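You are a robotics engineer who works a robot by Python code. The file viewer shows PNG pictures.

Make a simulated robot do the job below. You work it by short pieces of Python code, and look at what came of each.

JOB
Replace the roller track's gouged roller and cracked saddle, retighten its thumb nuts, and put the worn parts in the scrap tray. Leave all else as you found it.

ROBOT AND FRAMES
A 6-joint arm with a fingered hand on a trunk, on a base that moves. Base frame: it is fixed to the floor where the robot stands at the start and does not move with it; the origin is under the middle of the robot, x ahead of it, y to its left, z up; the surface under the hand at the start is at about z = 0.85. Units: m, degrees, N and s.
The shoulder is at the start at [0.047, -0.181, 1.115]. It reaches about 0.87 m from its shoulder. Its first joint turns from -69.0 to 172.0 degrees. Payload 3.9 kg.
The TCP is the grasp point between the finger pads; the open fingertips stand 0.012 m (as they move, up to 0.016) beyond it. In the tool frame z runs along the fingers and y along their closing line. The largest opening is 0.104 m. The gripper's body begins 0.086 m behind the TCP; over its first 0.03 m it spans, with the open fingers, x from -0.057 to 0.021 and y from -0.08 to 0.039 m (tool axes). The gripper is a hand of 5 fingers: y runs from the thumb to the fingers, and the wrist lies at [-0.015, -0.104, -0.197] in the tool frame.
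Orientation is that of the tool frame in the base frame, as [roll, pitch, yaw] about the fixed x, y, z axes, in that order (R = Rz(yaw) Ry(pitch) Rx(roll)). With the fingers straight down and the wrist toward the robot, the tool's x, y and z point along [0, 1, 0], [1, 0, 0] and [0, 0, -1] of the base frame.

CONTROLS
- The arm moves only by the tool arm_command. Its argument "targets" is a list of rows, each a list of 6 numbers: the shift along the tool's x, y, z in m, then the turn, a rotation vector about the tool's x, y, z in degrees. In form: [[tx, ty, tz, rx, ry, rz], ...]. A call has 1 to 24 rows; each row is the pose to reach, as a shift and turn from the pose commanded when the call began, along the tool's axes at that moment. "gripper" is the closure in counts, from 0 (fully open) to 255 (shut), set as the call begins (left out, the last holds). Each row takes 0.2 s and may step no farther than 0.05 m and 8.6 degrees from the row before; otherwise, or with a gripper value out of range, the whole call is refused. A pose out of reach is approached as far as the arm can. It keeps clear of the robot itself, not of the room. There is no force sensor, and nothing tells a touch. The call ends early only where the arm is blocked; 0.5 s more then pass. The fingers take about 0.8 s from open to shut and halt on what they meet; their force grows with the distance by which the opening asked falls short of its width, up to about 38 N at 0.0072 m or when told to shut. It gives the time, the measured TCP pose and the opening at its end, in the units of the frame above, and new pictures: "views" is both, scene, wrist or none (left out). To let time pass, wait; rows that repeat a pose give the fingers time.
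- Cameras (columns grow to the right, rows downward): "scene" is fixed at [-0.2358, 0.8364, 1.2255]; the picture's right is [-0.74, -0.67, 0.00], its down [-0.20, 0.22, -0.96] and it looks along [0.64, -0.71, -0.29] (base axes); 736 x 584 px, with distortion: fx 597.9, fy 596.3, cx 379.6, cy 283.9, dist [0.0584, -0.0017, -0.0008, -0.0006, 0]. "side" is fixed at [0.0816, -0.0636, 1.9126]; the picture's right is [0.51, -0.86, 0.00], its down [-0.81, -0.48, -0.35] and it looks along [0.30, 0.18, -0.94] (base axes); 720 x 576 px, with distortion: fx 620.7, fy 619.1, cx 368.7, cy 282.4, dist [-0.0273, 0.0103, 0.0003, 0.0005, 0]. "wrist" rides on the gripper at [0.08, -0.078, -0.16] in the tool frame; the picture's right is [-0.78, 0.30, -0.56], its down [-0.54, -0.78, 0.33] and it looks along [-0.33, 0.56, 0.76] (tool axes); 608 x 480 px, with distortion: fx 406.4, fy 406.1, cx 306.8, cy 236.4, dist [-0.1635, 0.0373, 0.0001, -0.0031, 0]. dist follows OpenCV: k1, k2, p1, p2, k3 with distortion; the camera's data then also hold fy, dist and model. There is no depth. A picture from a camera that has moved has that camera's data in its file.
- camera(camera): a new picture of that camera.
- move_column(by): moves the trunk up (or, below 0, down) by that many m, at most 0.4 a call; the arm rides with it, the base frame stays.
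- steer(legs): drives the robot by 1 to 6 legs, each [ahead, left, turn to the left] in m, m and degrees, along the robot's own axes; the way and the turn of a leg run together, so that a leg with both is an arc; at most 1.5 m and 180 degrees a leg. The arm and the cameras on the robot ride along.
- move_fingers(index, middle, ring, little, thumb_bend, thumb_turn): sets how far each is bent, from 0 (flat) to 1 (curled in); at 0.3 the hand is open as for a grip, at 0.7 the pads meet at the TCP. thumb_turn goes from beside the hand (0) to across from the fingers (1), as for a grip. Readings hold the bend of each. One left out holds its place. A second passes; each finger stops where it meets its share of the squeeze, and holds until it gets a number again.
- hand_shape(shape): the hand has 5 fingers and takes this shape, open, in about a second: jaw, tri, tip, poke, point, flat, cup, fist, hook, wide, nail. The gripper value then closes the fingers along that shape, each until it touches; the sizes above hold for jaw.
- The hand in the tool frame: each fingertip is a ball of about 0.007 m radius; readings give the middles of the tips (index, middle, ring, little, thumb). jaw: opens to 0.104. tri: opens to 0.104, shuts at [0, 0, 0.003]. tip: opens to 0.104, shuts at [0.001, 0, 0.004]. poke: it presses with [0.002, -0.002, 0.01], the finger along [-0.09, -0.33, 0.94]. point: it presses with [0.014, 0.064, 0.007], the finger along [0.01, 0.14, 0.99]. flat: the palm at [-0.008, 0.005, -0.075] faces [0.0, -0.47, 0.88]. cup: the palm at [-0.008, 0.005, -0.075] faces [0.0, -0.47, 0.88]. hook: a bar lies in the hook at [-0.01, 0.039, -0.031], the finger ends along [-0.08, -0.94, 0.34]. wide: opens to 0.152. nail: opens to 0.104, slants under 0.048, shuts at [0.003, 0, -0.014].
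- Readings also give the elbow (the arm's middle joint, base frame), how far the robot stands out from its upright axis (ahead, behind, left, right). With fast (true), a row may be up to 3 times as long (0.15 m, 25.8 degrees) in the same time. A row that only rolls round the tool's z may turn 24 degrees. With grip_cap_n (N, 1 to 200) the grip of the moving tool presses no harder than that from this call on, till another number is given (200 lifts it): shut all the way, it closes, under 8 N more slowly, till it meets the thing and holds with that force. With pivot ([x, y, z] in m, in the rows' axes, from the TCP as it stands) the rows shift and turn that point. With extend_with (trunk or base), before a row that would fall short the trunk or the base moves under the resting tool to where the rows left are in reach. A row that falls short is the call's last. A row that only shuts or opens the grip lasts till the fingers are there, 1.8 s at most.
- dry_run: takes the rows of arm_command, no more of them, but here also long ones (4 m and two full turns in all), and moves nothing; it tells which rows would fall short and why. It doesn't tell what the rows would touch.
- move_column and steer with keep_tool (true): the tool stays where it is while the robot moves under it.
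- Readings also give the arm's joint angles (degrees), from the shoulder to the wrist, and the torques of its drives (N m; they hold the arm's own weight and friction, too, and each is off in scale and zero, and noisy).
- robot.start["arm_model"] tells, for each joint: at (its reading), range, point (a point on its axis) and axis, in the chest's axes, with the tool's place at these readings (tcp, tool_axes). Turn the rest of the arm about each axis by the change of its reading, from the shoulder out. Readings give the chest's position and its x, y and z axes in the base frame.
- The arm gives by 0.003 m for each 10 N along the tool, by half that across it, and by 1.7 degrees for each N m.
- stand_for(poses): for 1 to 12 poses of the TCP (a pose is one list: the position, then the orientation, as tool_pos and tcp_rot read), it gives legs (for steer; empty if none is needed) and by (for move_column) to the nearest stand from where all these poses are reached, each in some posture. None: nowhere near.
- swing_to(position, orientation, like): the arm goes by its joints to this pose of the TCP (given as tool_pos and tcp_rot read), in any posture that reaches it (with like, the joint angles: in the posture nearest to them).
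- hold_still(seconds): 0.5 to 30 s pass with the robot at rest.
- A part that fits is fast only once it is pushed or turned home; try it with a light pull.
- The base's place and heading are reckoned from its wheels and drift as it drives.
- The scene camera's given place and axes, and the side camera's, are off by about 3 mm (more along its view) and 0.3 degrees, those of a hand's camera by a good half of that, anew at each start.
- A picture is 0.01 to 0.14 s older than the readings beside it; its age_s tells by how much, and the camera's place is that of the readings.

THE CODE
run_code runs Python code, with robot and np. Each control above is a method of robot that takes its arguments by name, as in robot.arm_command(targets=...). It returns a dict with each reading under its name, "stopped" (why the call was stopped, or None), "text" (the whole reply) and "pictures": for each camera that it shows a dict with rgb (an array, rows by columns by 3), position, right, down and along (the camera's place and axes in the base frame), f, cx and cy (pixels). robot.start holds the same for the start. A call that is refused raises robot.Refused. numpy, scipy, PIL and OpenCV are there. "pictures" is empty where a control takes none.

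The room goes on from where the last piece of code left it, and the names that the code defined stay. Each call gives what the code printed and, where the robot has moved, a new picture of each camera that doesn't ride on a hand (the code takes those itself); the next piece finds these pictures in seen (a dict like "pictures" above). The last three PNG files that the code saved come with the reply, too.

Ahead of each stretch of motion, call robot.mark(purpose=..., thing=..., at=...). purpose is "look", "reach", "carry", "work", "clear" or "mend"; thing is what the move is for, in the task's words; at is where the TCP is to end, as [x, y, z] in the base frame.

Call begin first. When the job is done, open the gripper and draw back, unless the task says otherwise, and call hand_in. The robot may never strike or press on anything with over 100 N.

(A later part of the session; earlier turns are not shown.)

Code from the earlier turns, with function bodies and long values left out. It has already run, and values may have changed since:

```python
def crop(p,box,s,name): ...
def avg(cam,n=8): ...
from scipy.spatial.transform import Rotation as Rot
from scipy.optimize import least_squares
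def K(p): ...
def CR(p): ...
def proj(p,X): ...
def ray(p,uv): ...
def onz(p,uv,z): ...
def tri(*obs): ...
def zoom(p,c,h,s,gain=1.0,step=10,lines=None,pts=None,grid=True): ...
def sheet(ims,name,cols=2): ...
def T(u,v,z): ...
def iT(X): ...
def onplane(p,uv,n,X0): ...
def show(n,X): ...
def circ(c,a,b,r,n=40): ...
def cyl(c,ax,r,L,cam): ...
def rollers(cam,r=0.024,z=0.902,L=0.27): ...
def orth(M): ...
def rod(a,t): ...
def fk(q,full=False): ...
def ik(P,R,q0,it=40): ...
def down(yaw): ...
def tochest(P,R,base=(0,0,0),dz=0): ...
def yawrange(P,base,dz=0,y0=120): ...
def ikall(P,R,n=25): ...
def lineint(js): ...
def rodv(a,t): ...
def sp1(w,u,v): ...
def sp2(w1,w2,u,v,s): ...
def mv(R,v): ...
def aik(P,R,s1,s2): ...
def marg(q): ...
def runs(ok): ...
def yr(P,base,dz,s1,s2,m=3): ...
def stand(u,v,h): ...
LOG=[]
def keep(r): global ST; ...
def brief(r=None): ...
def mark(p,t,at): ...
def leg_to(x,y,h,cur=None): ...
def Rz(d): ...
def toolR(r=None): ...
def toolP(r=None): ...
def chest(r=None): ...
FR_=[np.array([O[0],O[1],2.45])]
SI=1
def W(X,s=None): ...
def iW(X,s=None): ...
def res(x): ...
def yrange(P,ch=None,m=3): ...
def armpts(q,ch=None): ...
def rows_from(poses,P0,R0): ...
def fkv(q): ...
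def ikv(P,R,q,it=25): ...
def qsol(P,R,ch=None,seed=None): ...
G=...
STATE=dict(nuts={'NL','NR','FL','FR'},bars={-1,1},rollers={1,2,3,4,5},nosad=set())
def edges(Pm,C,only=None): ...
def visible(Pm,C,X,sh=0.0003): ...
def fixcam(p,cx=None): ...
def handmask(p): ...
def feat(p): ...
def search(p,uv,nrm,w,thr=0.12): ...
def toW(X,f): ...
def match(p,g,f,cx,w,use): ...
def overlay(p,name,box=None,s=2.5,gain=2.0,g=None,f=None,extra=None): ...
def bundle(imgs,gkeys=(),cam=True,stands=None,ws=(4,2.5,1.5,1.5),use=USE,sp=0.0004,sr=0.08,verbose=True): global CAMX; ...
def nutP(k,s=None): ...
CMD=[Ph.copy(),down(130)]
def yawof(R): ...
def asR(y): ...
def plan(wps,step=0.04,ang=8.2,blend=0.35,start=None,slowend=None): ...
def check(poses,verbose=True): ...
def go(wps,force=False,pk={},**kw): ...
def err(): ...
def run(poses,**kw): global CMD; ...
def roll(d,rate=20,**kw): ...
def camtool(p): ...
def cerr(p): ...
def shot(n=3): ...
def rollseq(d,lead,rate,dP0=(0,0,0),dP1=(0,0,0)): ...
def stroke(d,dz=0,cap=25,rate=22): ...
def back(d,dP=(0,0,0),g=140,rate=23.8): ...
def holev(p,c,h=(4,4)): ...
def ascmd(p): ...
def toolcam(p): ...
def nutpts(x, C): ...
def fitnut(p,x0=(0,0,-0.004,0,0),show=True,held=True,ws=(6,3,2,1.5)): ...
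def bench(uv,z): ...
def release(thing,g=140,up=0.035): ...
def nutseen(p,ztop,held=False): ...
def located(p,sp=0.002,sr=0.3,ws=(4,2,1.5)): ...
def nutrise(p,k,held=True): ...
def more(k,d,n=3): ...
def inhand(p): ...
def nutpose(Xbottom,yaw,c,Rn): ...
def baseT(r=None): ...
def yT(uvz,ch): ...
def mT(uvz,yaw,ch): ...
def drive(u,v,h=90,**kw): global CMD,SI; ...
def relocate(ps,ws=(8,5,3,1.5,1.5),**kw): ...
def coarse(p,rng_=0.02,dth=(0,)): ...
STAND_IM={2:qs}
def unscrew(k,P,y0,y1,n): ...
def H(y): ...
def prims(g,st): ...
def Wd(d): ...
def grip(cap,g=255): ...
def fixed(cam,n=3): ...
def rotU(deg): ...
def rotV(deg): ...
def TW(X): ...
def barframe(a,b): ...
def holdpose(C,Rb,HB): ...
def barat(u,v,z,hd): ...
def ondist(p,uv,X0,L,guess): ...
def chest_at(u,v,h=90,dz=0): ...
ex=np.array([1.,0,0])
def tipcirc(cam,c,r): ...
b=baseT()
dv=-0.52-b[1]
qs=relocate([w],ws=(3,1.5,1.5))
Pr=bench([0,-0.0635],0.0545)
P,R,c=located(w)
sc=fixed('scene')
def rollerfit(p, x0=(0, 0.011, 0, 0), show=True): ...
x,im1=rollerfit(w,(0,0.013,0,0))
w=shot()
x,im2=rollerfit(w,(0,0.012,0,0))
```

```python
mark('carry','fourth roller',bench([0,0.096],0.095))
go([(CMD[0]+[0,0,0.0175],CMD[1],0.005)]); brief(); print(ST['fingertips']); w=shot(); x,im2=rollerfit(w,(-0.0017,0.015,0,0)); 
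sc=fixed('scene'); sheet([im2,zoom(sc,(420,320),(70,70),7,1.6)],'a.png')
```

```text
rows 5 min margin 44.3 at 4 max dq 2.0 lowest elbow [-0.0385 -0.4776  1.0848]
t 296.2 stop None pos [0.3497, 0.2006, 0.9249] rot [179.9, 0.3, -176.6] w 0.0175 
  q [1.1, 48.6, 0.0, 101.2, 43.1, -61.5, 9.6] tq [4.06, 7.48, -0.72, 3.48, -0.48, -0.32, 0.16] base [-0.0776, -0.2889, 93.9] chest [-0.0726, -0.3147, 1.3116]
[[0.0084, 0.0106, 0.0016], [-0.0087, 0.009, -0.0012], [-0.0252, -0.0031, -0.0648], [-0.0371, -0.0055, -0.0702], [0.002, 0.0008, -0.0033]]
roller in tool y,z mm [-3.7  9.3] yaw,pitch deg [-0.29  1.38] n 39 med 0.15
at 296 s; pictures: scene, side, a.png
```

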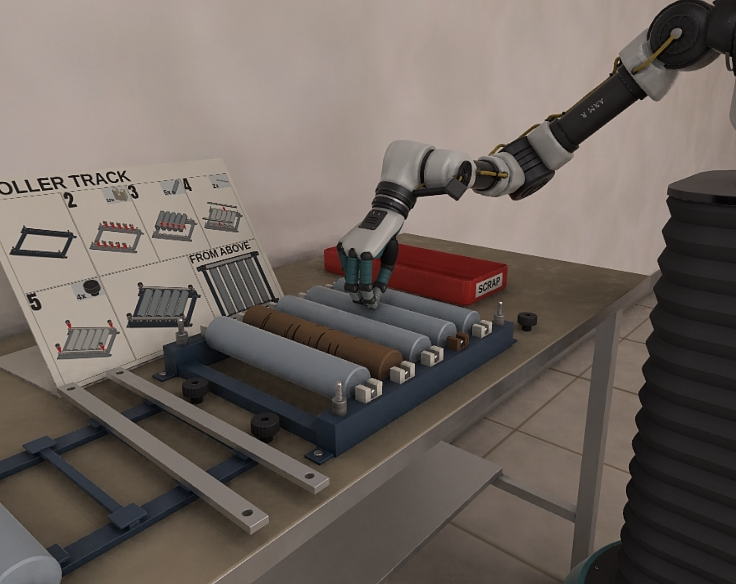

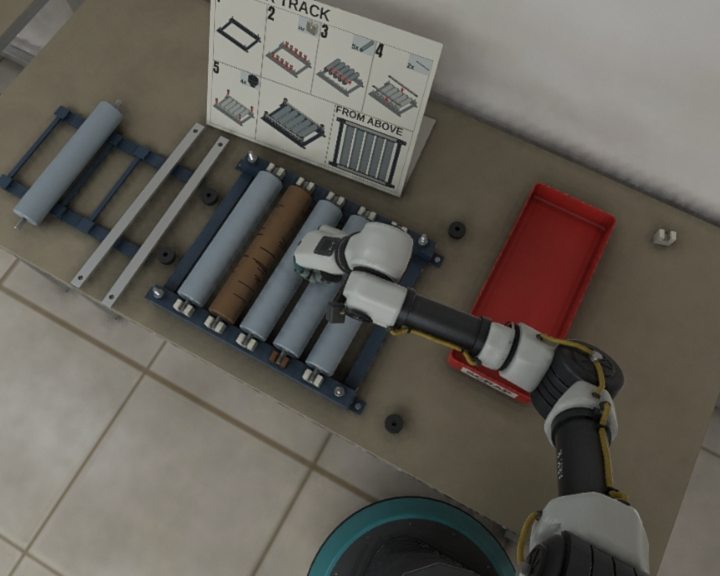

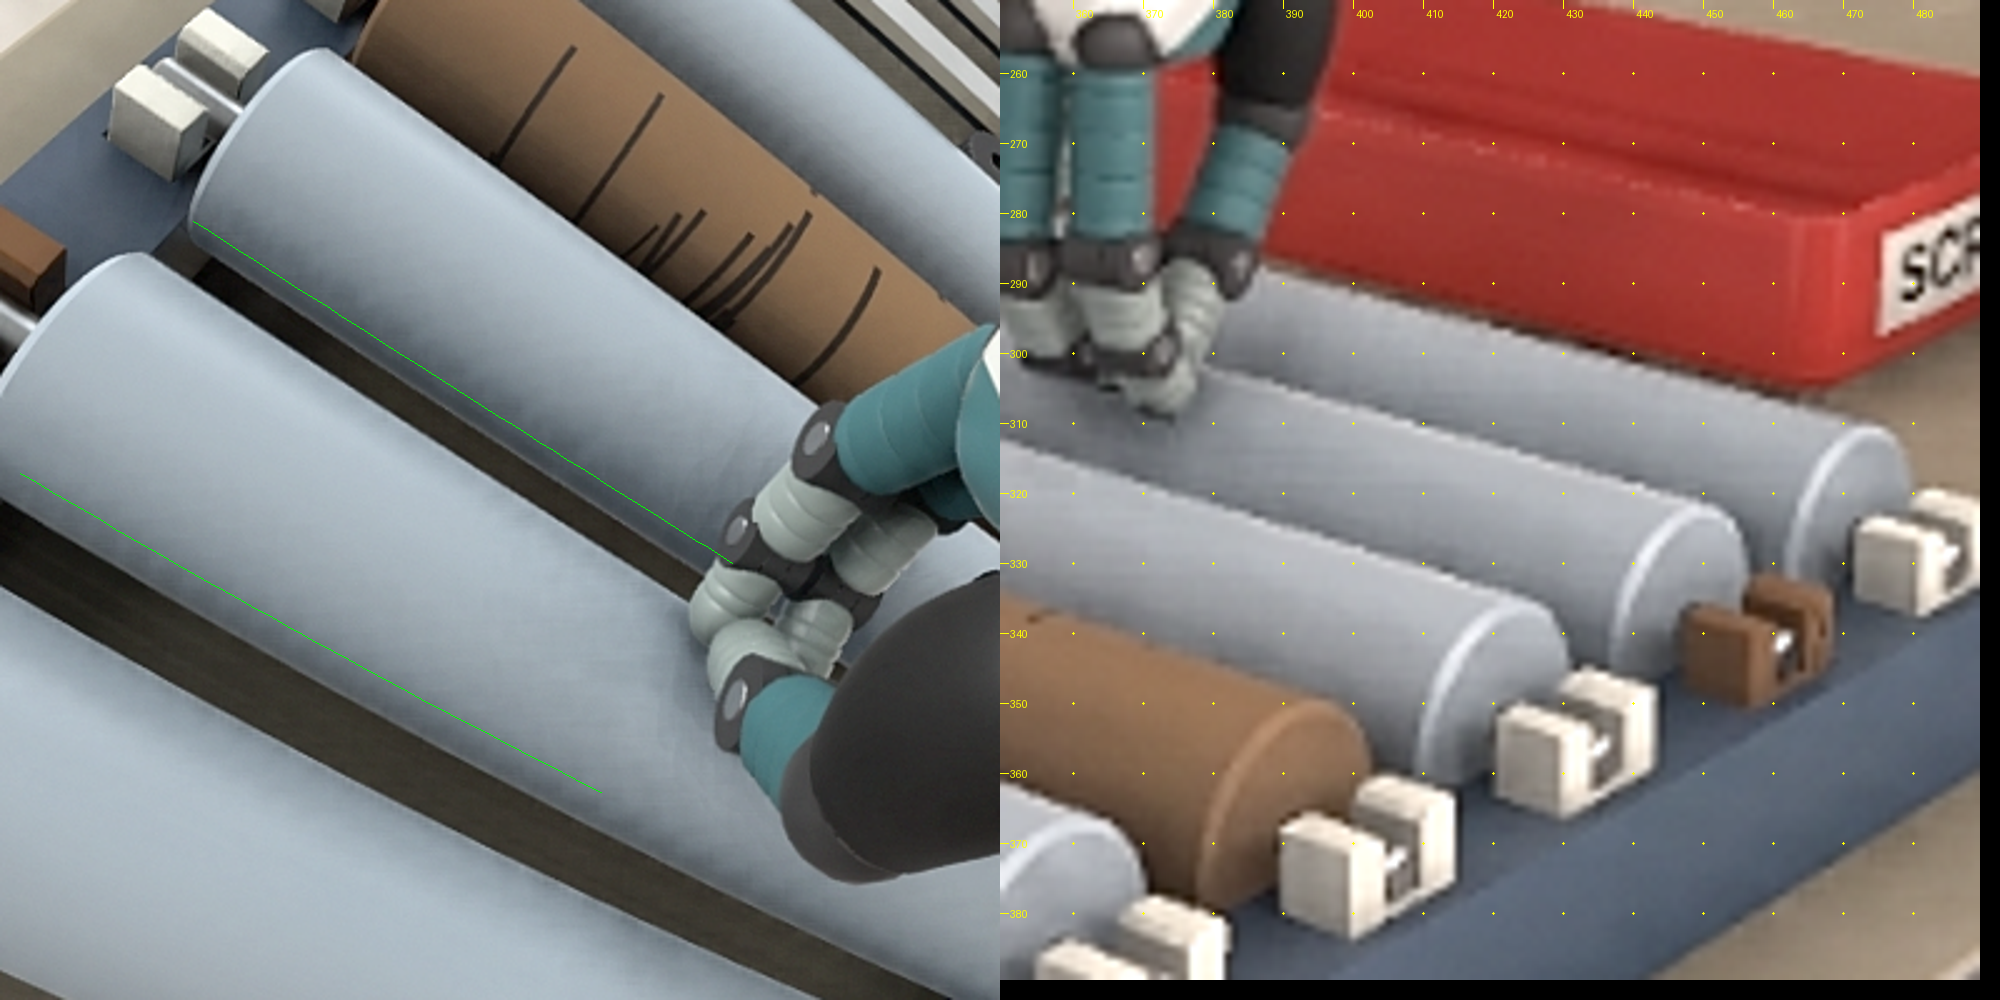

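```python
def rollpose(u,v,z,t,zc=0.001,yc=-0.0007):
    R=rotU(t)@down(H(180)); return TW([u,v,z])-R@np.array([0,yc,zc]),R
def mP(PR,ch=None):
    q=qsol(PR[0],PR[1],ch); m=marg(q)[0]
    if m<-50: return None
    e=iW(armpts(q[0],ch)['elbow']); return int(m),int(q[0,1]),round(float(e[2]),2)
ZG=G['za']+np.sqrt(0.0502**2-0.032**2); print(ZG)
for vr in (-0.522,-0.56,-0.60):
    ch=chest_at(-0.4565,vr); print(vr)
    for t in (22,10,0):
        print('  t',t,[mP(rollpose(0,v,z,t),ch) for v,z in [(-.128,.046),(-.128,.08),(-.128,.12),(-.064,.046),(-.064,.12),(.032,ZG),(.096,ZG),(.096,.14)]])
for vr in (-0.522,-0.45,-0.40,-0.35):
    ch=chest_at(-0.4565,vr); print(vr)
    for t in (-22,-10,0):
        print('  t',t,[mP(rollpose(0,v,z,t),ch) for v,z in [(.128,.046),(.128,.12),(.064,.046),(.064,.12),(-.032,ZG),(-.032,.13)]])
```

```text
0.08457703312828199
-0.522
  t 22 [None, None, None, (44, 47, 1.09), (36, 64, 1.17), (55, 37, 1.06), (53, 30, 1.07), (55, 32, 1.08)]
  t 10 [(36, 63, 1.17), None, None, (43, 47, 1.09), (35, 62, 1.16), (58, 35, 1.07), (50, 27, 1.09), (51, 29, 1.1)]
  t 0 [(35, 60, 1.15), (32, 80, 1.25), None, (47, 44, 1.08), (38, 54, 1.12), (45, 32, 1.08), (48, 25, 1.12), (42, 26, 1.13)]
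-0.56
  t 22 [(42, 51, 1.11), (39, 59, 1.15), None, (49, 41, 1.06), (40, 52, 1.11), (55, 32, 1.06), (49, 26, 1.09), (51, 28, 1.09)]
  t 10 [(39, 52, 1.11), (35, 61, 1.15), None, (51, 40, 1.06), (42, 49, 1.1), (53, 30, 1.07), (46, 24, 1.12), (48, 25, 1.13)]
  t 0 [(41, 49, 1.1), (37, 56, 1.13), (33, 65, 1.17), (51, 37, 1.06), (43, 44, 1.09), (47, 27, 1.1), (23, 21, 1.19), (38, 23, 1.18)]
-0.6
  t 22 [(46, 45, 1.08), (41, 50, 1.1), (37, 59, 1.14), (57, 36, 1.05), (47, 43, 1.08), (51, 28, 1.07), (36, 23, 1.14), (47, 24, 1.13)]
  t 10 [(46, 44, 1.08), (41, 49, 1.1), (37, 56, 1.13), (57, 34, 1.06), (50, 40, 1.08), (49, 26, 1.1), None, (29, 22, 1.19)]
  t 0 [(49, 41, 1.07), (45, 45, 1.08), (41, 50, 1.11), (50, 32, 1.06), (40, 36, 1.08), (44, 24, 1.13), None, None]
-0.522
  t -22 [None, None, None, (25, 21, 1.21), (21, 30, 1.09), (15, 32, 1.1)]
  t -10 [None, None, (44, 24, 1.12), (34, 26, 1.13), (33, 36, 1.08), (27, 39, 1.09)]
  t 0 [None, (39, 23, 1.16), (49, 26, 1.09), (42, 29, 1.1), (47, 42, 1.08), (43, 46, 1.1)]
-0.45
  t -22 [None, (31, 22, 1.19), (29, 26, 1.1), (18, 29, 1.11), (22, 42, 1.08), (17, 46, 1.1)]
  t -10 [(44, 24, 1.11), (33, 26, 1.12), (38, 31, 1.07), (28, 35, 1.09), (39, 53, 1.11), (34, 60, 1.15)]
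  t 0 [(50, 27, 1.08), (41, 30, 1.09), (50, 35, 1.06), (41, 40, 1.08), (34, 62, 1.16), None]
-0.4
  t -22 [(31, 25, 1.11), (20, 27, 1.12), (25, 32, 1.07), (15, 36, 1.09), (32, 56, 1.13), (32, 66, 1.18)]
  t -10 [(39, 29, 1.08), (29, 32, 1.09), (39, 38, 1.07), (31, 44, 1.09), None, None]
  t 0 [(50, 33, 1.06), (40, 37, 1.08), (48, 42, 1.07), (39, 52, 1.11), None, None]
-0.35
  t -22 [(26, 30, 1.08), (15, 33, 1.09), (26, 39, 1.07), (18, 46, 1.1), None, None]
  t -10 [(38, 36, 1.07), (29, 41, 1.09), (43, 48, 1.09), (34, 61, 1.15), None, None]
  t 0 [(51, 40, 1.07), (42, 48, 1.1), (38, 54, 1.12), None, None, None]
at 296 s; pictures: none, as the robot has not moved
```

```python
mark('mend','fifth roller, to make room for the fingers',bench([0,-0.128],0.047))
P,R=rollpose(0,-0.128+0.058-0.012,0.046+0.052,22)
go([(CMD[0]+[0,0,0.022],CMD[1],0.015),(P,R)],gripper=122)
drive(-0.4565,-0.58); w=shot(); coarse(w,0.008); qs=relocate([w],ws=(3,1.5,1.5)); STAND_IM[SI]=qs; overlay(ascmd(w),'a.png',(0,0,608,480),2); print(iW(CMD[0]),baseT(),ST['fingertips'])
x0=CMD[1].T@(TW([0,-0.128,G['za']])-CMD[0]); print(x0); x,im=rollerfit(w,(x0[1],x0[2],0,0))
```

```text
rows 6 min margin 35.9 at 3 max dq 20.0 lowest elbow [-0.0232 -0.4794  1.0978]
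leg [-0.058  0.    -0.396]
{} None base [-0.4606 -0.5816 89.496 ] err (array([ 1.1,  5.9, -0.5]), array([-0.28, -0.31,  0.4 ]))
coarse 0.374 [ 0.002 -0.005  0.   ]
{}
cam mm/deg [-0.25    0.2995 -1.3437] [ 0.0197  0.2243 -0.0447] +- [2. 2. 2.]
stand 4 [0.348  0.2542 3.3024] +- [0.0008 0.0005 0.1223]
  n 579 med 0.4 [-0.  0.  0.] [-0.05  0.03 -0.1 ]
shift [-0.0001 -0.0007 -0.2016]
[ 0.0017 -0.1428  0.9492] [-0.4601 -0.5774 89.6976] [[0.0086, 0.0343, 0.0039], [-0.0092, 0.034, 0.0032], [-0.025, -0.0075, -0.0552], [-0.0367, -0.0088, -0.0618], [0.0002, -0.0353, 0.0031]]
[ 0.0019 -0.0063  0.055 ]
roller in tool y,z mm [-6.6 55.4] yaw,pitch deg [-0.31 -0.31] n 79 med 0.05
at 300 s; pictures: scene, side, a.png
```

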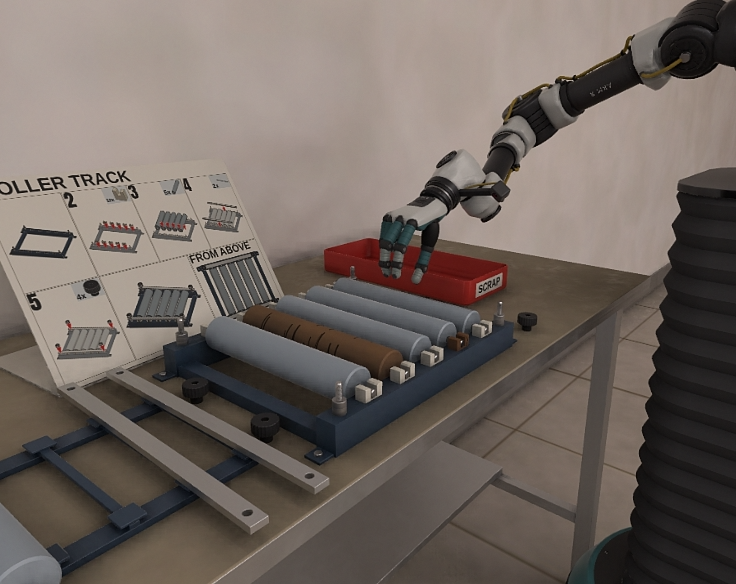

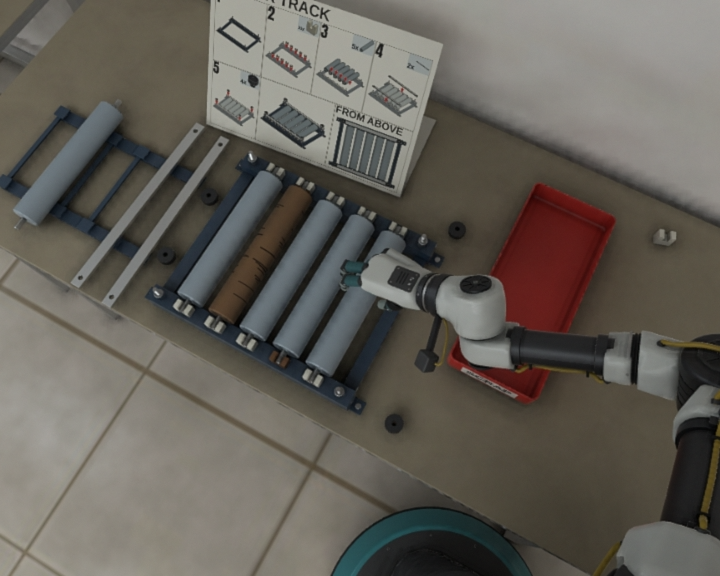

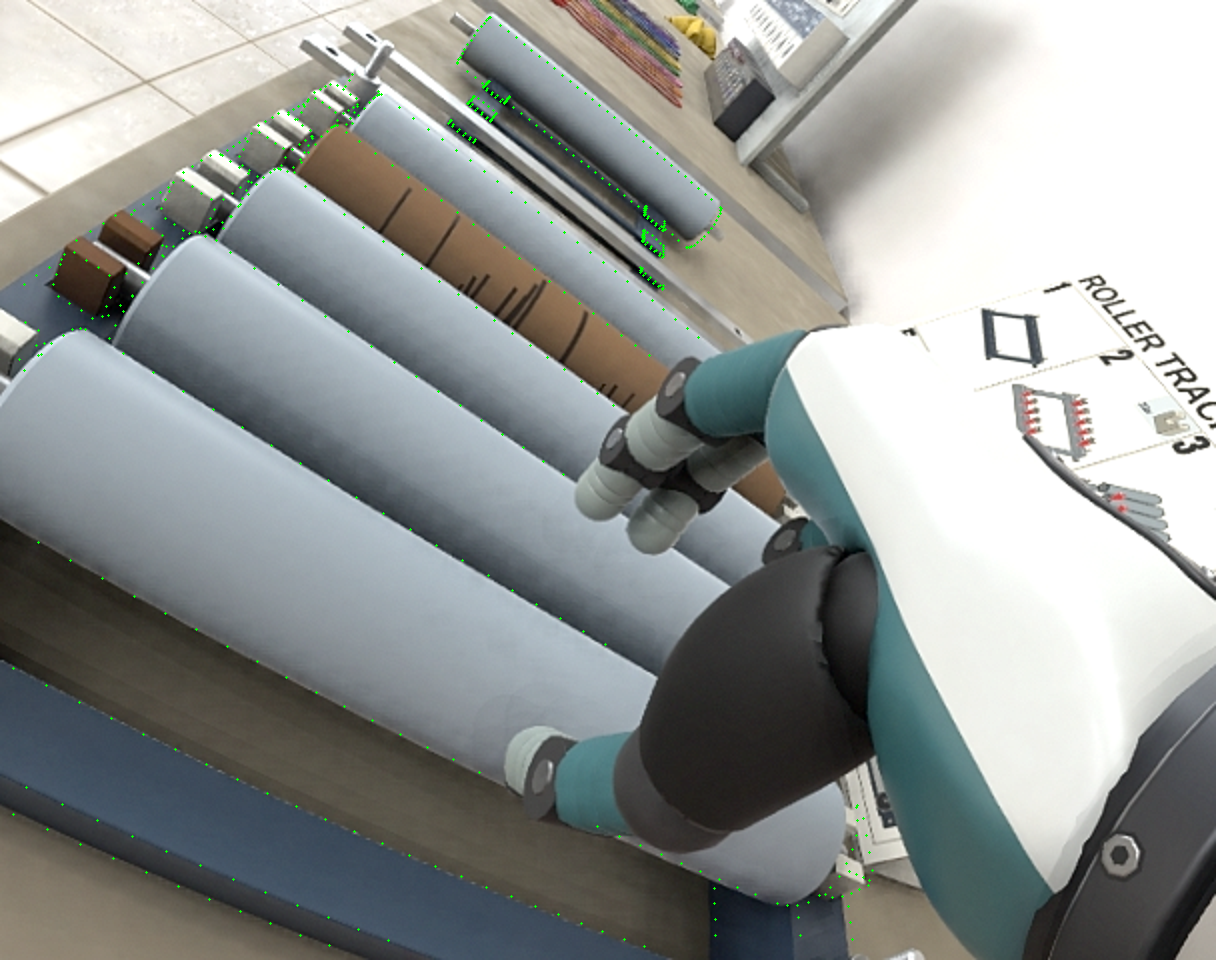

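```python
def cmdcheck():
    r=robot.dry_run(targets=[[0,0,0,0,0,0]]); k=[k for k in r if k.startswith('fingertips at')][0]
    tips=np.array(r[k]); mine=CMD[0]+np.array(ST['fingertips'])@CMD[1].T; d=(tips-mine).mean(0); print('true command - my record (mm)',(d*1e3).round(1),' reading - record',err()[0]); return d
cmdcheck()
for r in LOG[-8:]: print(r['clock'],r['tool_pos'],r['chest position'],r['robot x, y, heading'],r['trunk travel left (down, up)'],r['chest axes'][0],r['stopped'])
print(ST['text'])
```

```text
true command - my record (mm) [-0.1  8.2 -0.8]  reading - record [ 1.1  5.9 -0.5]
286.4 [0.2838, 0.5908, 0.9197] [-0.0888, -0.0861, 1.3124] [-0.0981, -0.0567, 93.8] [-0.415, 0.042] [-0.0689, 0.9976, -0.0069] None
289.2 [0.3366, 0.4236, 0.9665] [-0.0882, -0.0882, 1.3116] [-0.0981, -0.0567, 93.8] [-0.415, 0.042] [-0.0689, 0.9976, -0.0058] None
291.4 [0.3558, 0.1929, 0.9684] [-0.0727, -0.3166, 1.3128] [-0.0776, -0.2891, 93.9] [-0.415, 0.042] [-0.061, 0.9981, -0.0047] None
293.1 [0.3489, 0.1964, 0.9088] [-0.0735, -0.3187, 1.3131] [-0.0776, -0.289, 93.9] [-0.415, 0.042] [-0.0608, 0.9981, -0.0034] None
294.7 [0.3487, 0.1966, 0.9089] [-0.0747, -0.3179, 1.3121] [-0.0776, -0.2889, 93.9] [-0.415, 0.042] [-0.0612, 0.9981, -0.0038] None
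296.2 [0.3497, 0.2006, 0.9249] [-0.0726, -0.3147, 1.3116] [-0.0776, -0.2889, 93.9] [-0.415, 0.042] [-0.0615, 0.9981, -0.0062] None
298.2 [0.3513, 0.1799, 0.9509] [-0.0712, -0.316, 1.3124] [-0.0776, -0.2889, 93.9] [-0.415, 0.042] [-0.0612, 0.9981, -0.0053] None
299.8 [0.359, 0.1177, 0.9487] [-0.0695, -0.3748, 1.3128] [-0.0781, -0.3487, 93.0] [-0.415, 0.042] [-0.0536, 0.9986, -0.0035] None
clock: 299.8
tool_pos: [0.359, 0.1177, 0.9487]
tcp_rot: [158.3, 0.3, -177.0]
grip_width: 0.0538
shape: tri
bend: [0.49, 0.49, 0.95, 0.97, 0.49, 1.0]
fingertips: [[0.0086, 0.0343, 0.0039], [-0.0092, 0.034, 0.0032], [-0.025, -0.0075, -0.0552], [-0.0367, -0.0088, -0.0618], [0.0002, -0.0353, 0.0031]]
joint angles: [-29.5, 66.2, 0.0, 105.0, 5.0, -16.0, 60.9]
joint torques: [4.56, 8.17, -0.73, 3.29, -0.57, 0.48, 0.16]
elbow: [0.4091, -0.3467, 1.1834]
trunk travel left (down, up): [-0.415, 0.042]
robot x, y, heading: [-0.0781, -0.3487, 93.0]
stands out: [0.488, 0.305, 0.284, 0.56]
chest position: [-0.0695, -0.3748, 1.3128]
chest axes: [[-0.0536, 0.9986, -0.0035], [-0.9986, -0.0536, 0.004], [0.0038, 0.0037, 1.0]]
at 300 s; pictures: scene, side
```

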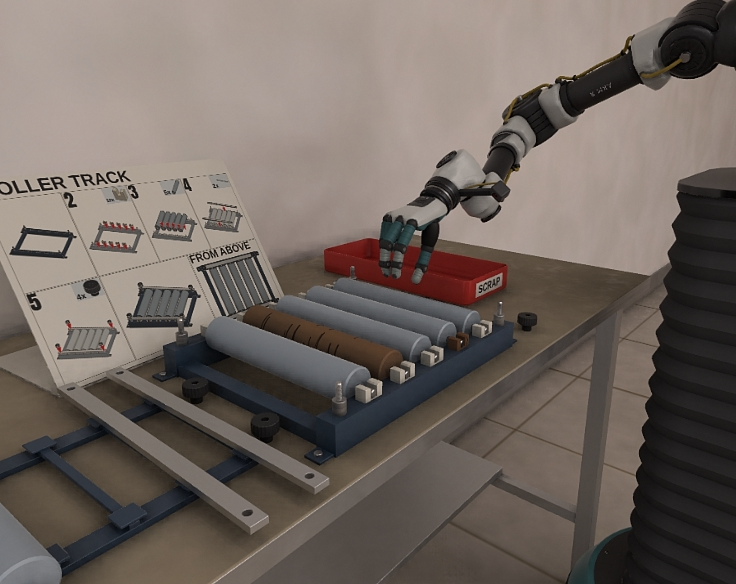

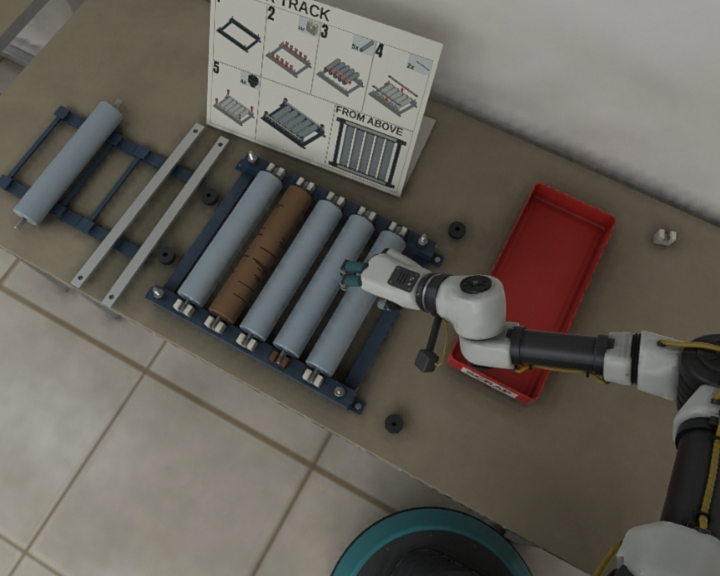

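```python
def resync():
    d=cmdcheck(); d[2]=0; CMD[0]=CMD[0]+d; FR_[SI]=FR_[SI]+[d[0],d[1],0]
resync()
P,R=rollpose(0,-0.128,G['za'],22,zc=0.0005,yc=0.0); pre=P-R[:,2]*0.03
ps=plan([(pre,R),(P,R,0.01)]); check(ps); print(np.array([qsol(p,r,seed=ST['joint angles'])[0] for p,r in ps]).round(0))
run(ps); brief(); w=shot(); x,im1=rollerfit(w,(0,0.001,0,0)); print(ST['fingertips'])
im1.save('a.png')
```

```text
true command - my record (mm) [-0.1  8.2 -0.8]  reading - record [ 1.1  5.9 -0.5]
rows 6 min margin 39.2 at 0 max dq 17.0 lowest elbow [-0.0302 -0.6053  1.0914]
[[-24.  60.   0. 105.  17. -19.  44.]
 [-21.  55.   0. 103.  24. -21.  32.]
 [-19.  52.   0. 102.  27. -22.  26.]
 [-17.  50.   0. 101.  29. -22.  22.]
 [-16.  48.   0. 100.  31. -23.  19.]
 [-15.  48.   0.  99.  31. -23.  17.]]
t 301.3 stop None pos [0.3551, 0.1337, 0.8967] rot [158.3, 0.3, -176.5] w 0.0532 
  q [-16.3, 48.7, 0.0, 100.7, 29.3, -23.2, 19.8] tq [4.52, 7.87, -0.69, 4.76, -0.78, 0.92, 0.2] base [-0.078, -0.3485, 93.0] chest [-0.0699, -0.3731, 1.3132]
roller in tool y,z mm [-2.2  0.1] yaw,pitch deg [ 0.15 -0.07] n 74 med 0.05
[[0.0086, 0.0343, 0.0039], [-0.0089, 0.0325, 0.0043], [-0.025, -0.0075, -0.0552], [-0.0367, -0.0088, -0.0618], [0.0002, -0.0353, 0.0031]]
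at 301 s; pictures: scene, side, a.png
```

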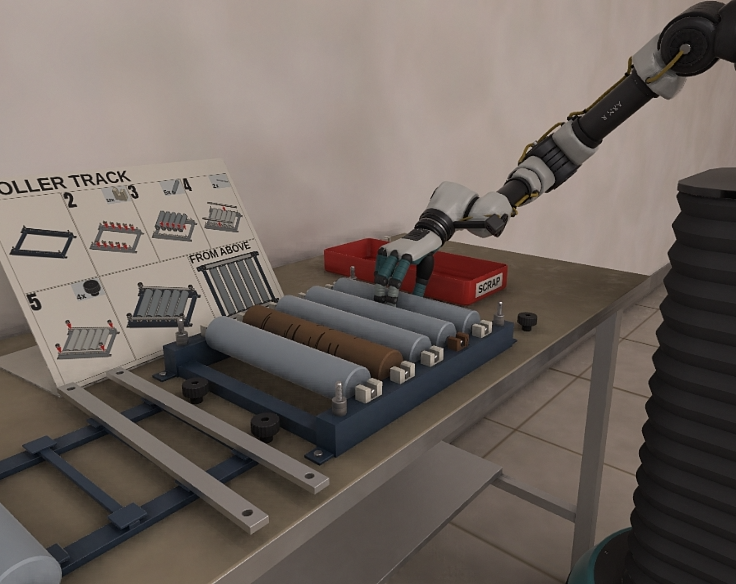

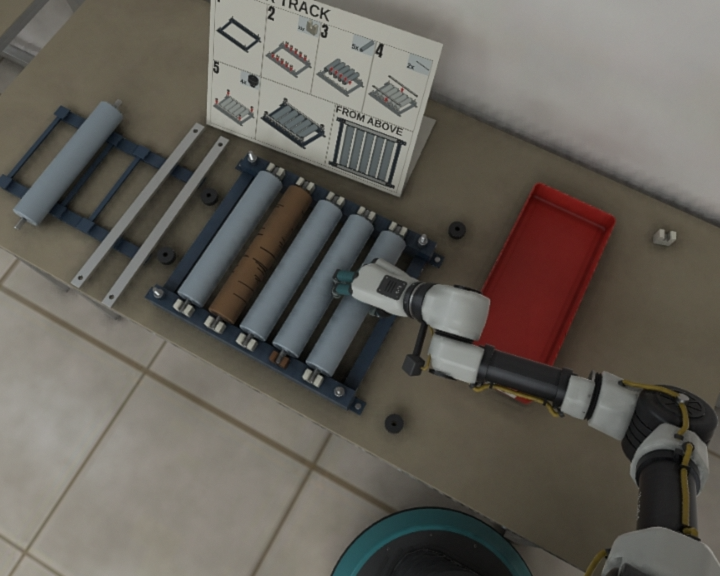

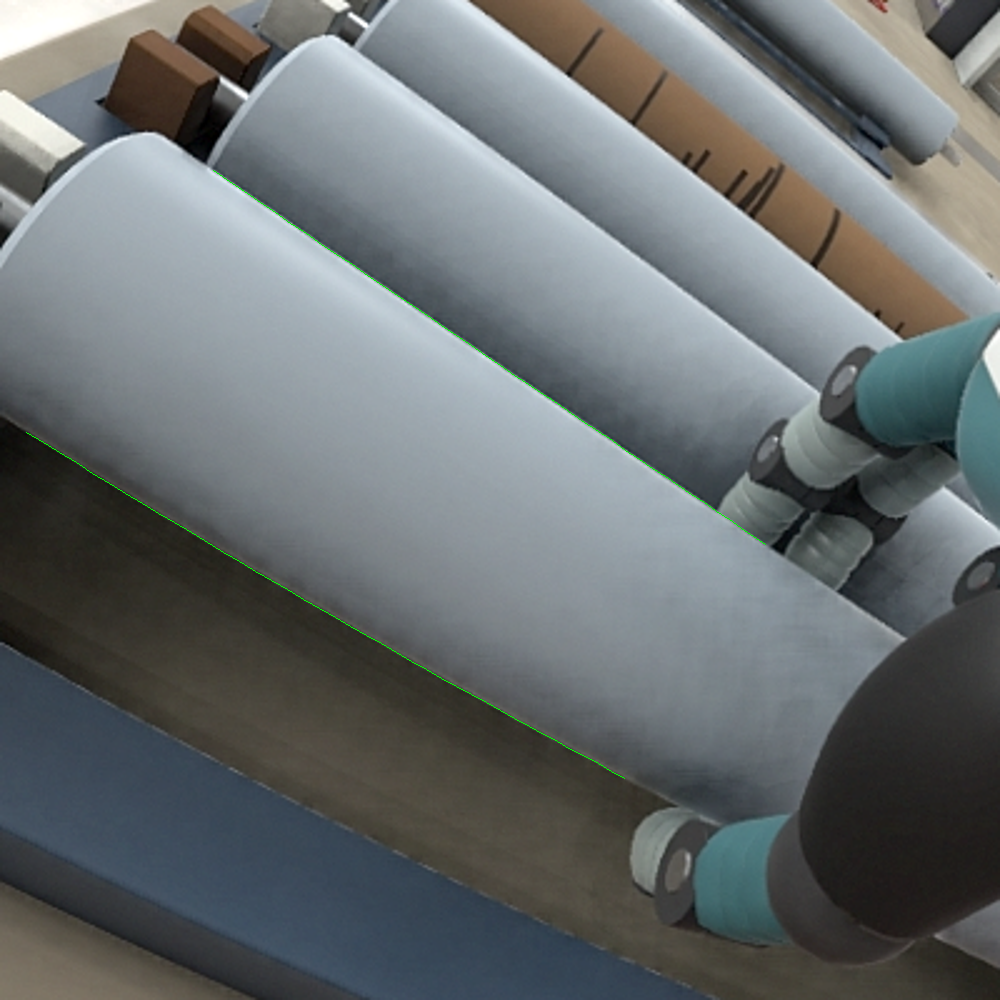

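```python
def gripat(P,cap):
    ps=[(CMD[0]+(P-CMD[0])*s+[0,0,e],CMD[1]) for s,e in ((0.6,0),(1,0.0001),(1,0.0002),(1,0))]
    return run(ps,gripper=255,grip_cap_n=cap)
gripat(CMD[0]+CMD[1]@[0,-0.0018,0],32); w=shot(); x,im1=rollerfit(w,(0,0.001,0,0)); print(ST['fingertips'],ST['joint torques'])
mark('carry','fifth roller',bench([0,0.096],ZG))
go([(CMD[0]+[0,0,0.010],CMD[1],0.004)]); brief(); w=shot(); x,im2=rollerfit(w,(0,0.002,0,0)); print(ST['fingertips'],err())
sc=fixed('scene'); sheet([im2,zoom(sc,(420,300),(80,70),6,1.6)],'a.png')
```

```text
roller in tool y,z mm [-0.5 -0.9] yaw,pitch deg [0.15 0.01] n 75 med 0.04
[[0.0088, 0.0281, 0.0034], [-0.0085, 0.0275, 0.004], [-0.0248, -0.0066, -0.0612], [-0.0359, -0.0078, -0.0682], [-0.0005, -0.0298, 0.0029]] [4.24, 8.34, -0.73, 4.38, -0.79, 0.7, 0.16]
rows 4 min margin 43.0 at 3 max dq 1.0 lowest elbow [-0.0275 -0.6068  1.0947]
t 304.1 stop None pos [0.3549, 0.1315, 0.9044] rot [158.5, 0.2, -176.4] w 0.0359 
  q [-17.9, 50.8, 0.0, 102.0, 27.6, -22.8, 23.8] tq [5.38, 8.84, -0.46, 6.12, -0.9, 1.37, 0.2] base [-0.078, -0.3485, 93.0] chest [-0.0689, -0.3708, 1.3124]
roller in tool y,z mm [-0.9 -0.6] yaw,pitch deg [-0.17  0.98] n 73 med 0.06
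[[0.0088, 0.0281, 0.0034], [-0.0085, 0.0275, 0.004], [-0.0263, -0.0045, -0.0645], [-0.037, -0.0058, -0.07], [0.0003, -0.0297, 0.0027]] (array([-0.4, -1.3, -1.3]), array([-0.49, -0.23,  0.3 ]))
at 304 s; pictures: scene, side, a.png
```

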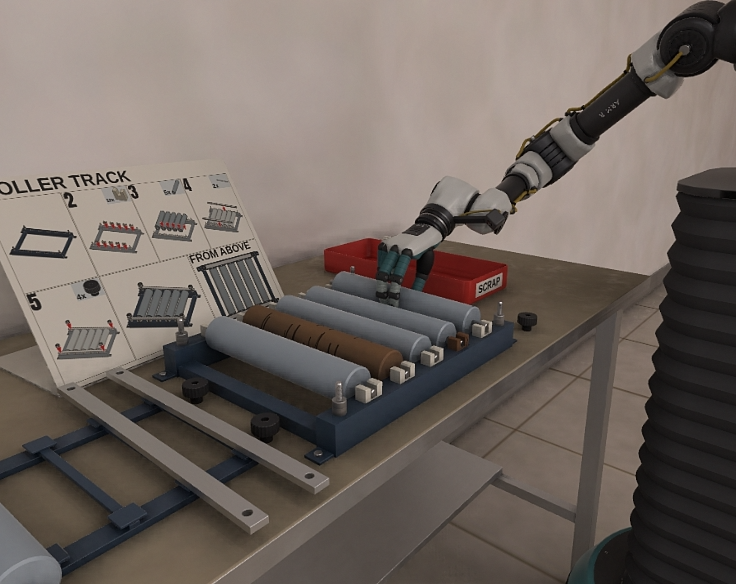

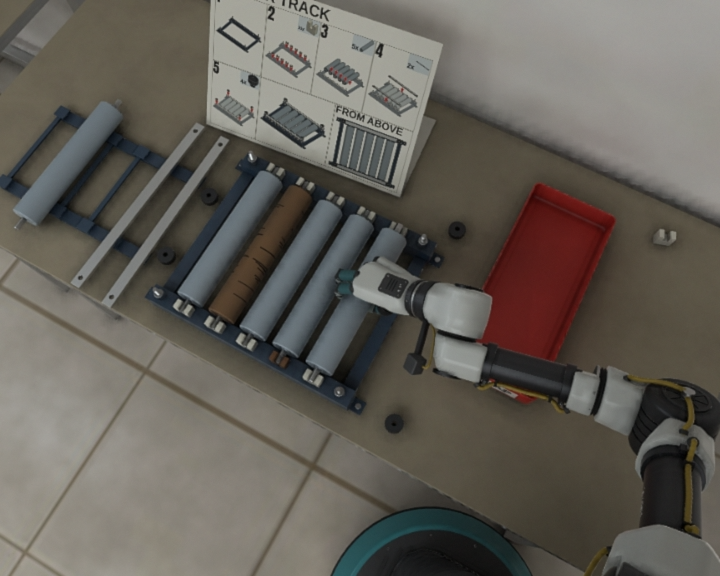

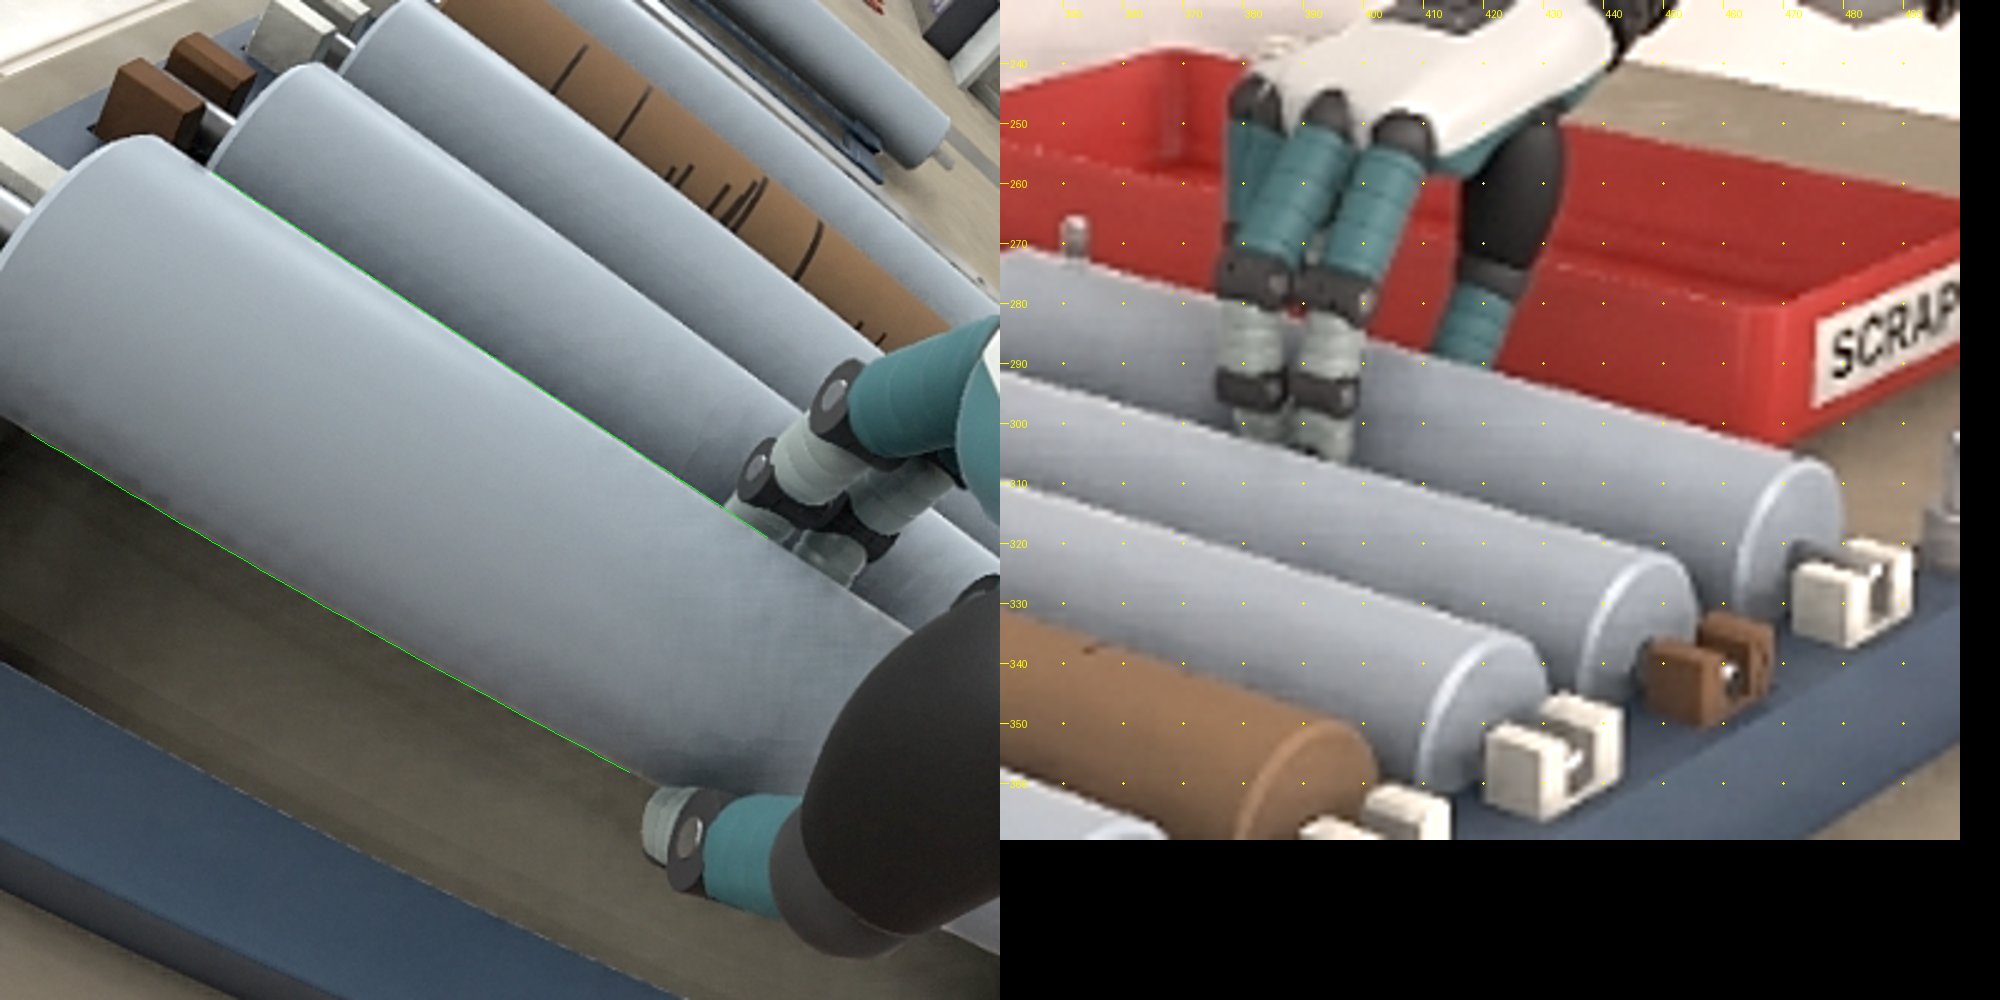

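```python
def rollerin(x):
    a=np.array([1,x[2],x[3]]); a/=np.linalg.norm(a); return np.array([0,x[0],x[1]]),a
def rollat(u,v,z,t,x,dx=0.0):
    c,a=rollerin(x); R0=rotU(t)@down(H(180)); ax=np.cross(a,[1,0,0]); R=R0@Rot.from_rotvec(ax).as_matrix()
    return TW([u,v,z])-R@(c+a*dx),R
u5=iW(CMD[0])[0]; print(u5)
mark('carry','fifth roller',rollat(u5,-0.1565,0.044,22,x)[0])
STATE['rollers'].discard(5)
go([rollat(u5,-0.128,0.076,22,x)+(0.012,),rollat(u5,-0.1565,0.076,22,x)+(0.02,),rollat(u5,-0.1565,0.068,22,x)+(0.01,)],pk=dict(blend=0.2)); brief()
w=shot(); x,im2=rollerfit(w,x); P,R,c=located(w); print(iW(P)-iW(CMD[0]))
sc=fixed('scene'); sd=fixed('side'); ln=cyl(np.array([0,-0.1565,0.068]),ex,G['rr'],2*G['lro'],sd)
sheet([im2,zoom(sd,(375,310),(70,90),5.5,1.8,lines=ln,grid=False)],'a.png')
```

```text
-1.5199324375169575e-17
rows 5 min margin 37.4 at 3 max dq 13.0 lowest elbow [-0.0149 -0.6072  1.1089]
t 305.7 stop None pos [0.3572, 0.1085, 0.9162] rot [158.3, -0.6, -176.1] w 0.0357 
  q [-27.5, 59.0, 0.0, 103.7, 13.6, -15.1, 45.7] tq [4.88, 8.73, -0.79, 4.78, -0.71, 1.03, 0.18] base [-0.0781, -0.3484, 93.0] chest [-0.0689, -0.3708, 1.3124]
roller in tool y,z mm [-0.   0.7] yaw,pitch deg [-1.   -0.19] n 63 med 0.08
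[ 0.0002  0.0025 -0.0019]
at 306 s; pictures: scene, side, a.png
```

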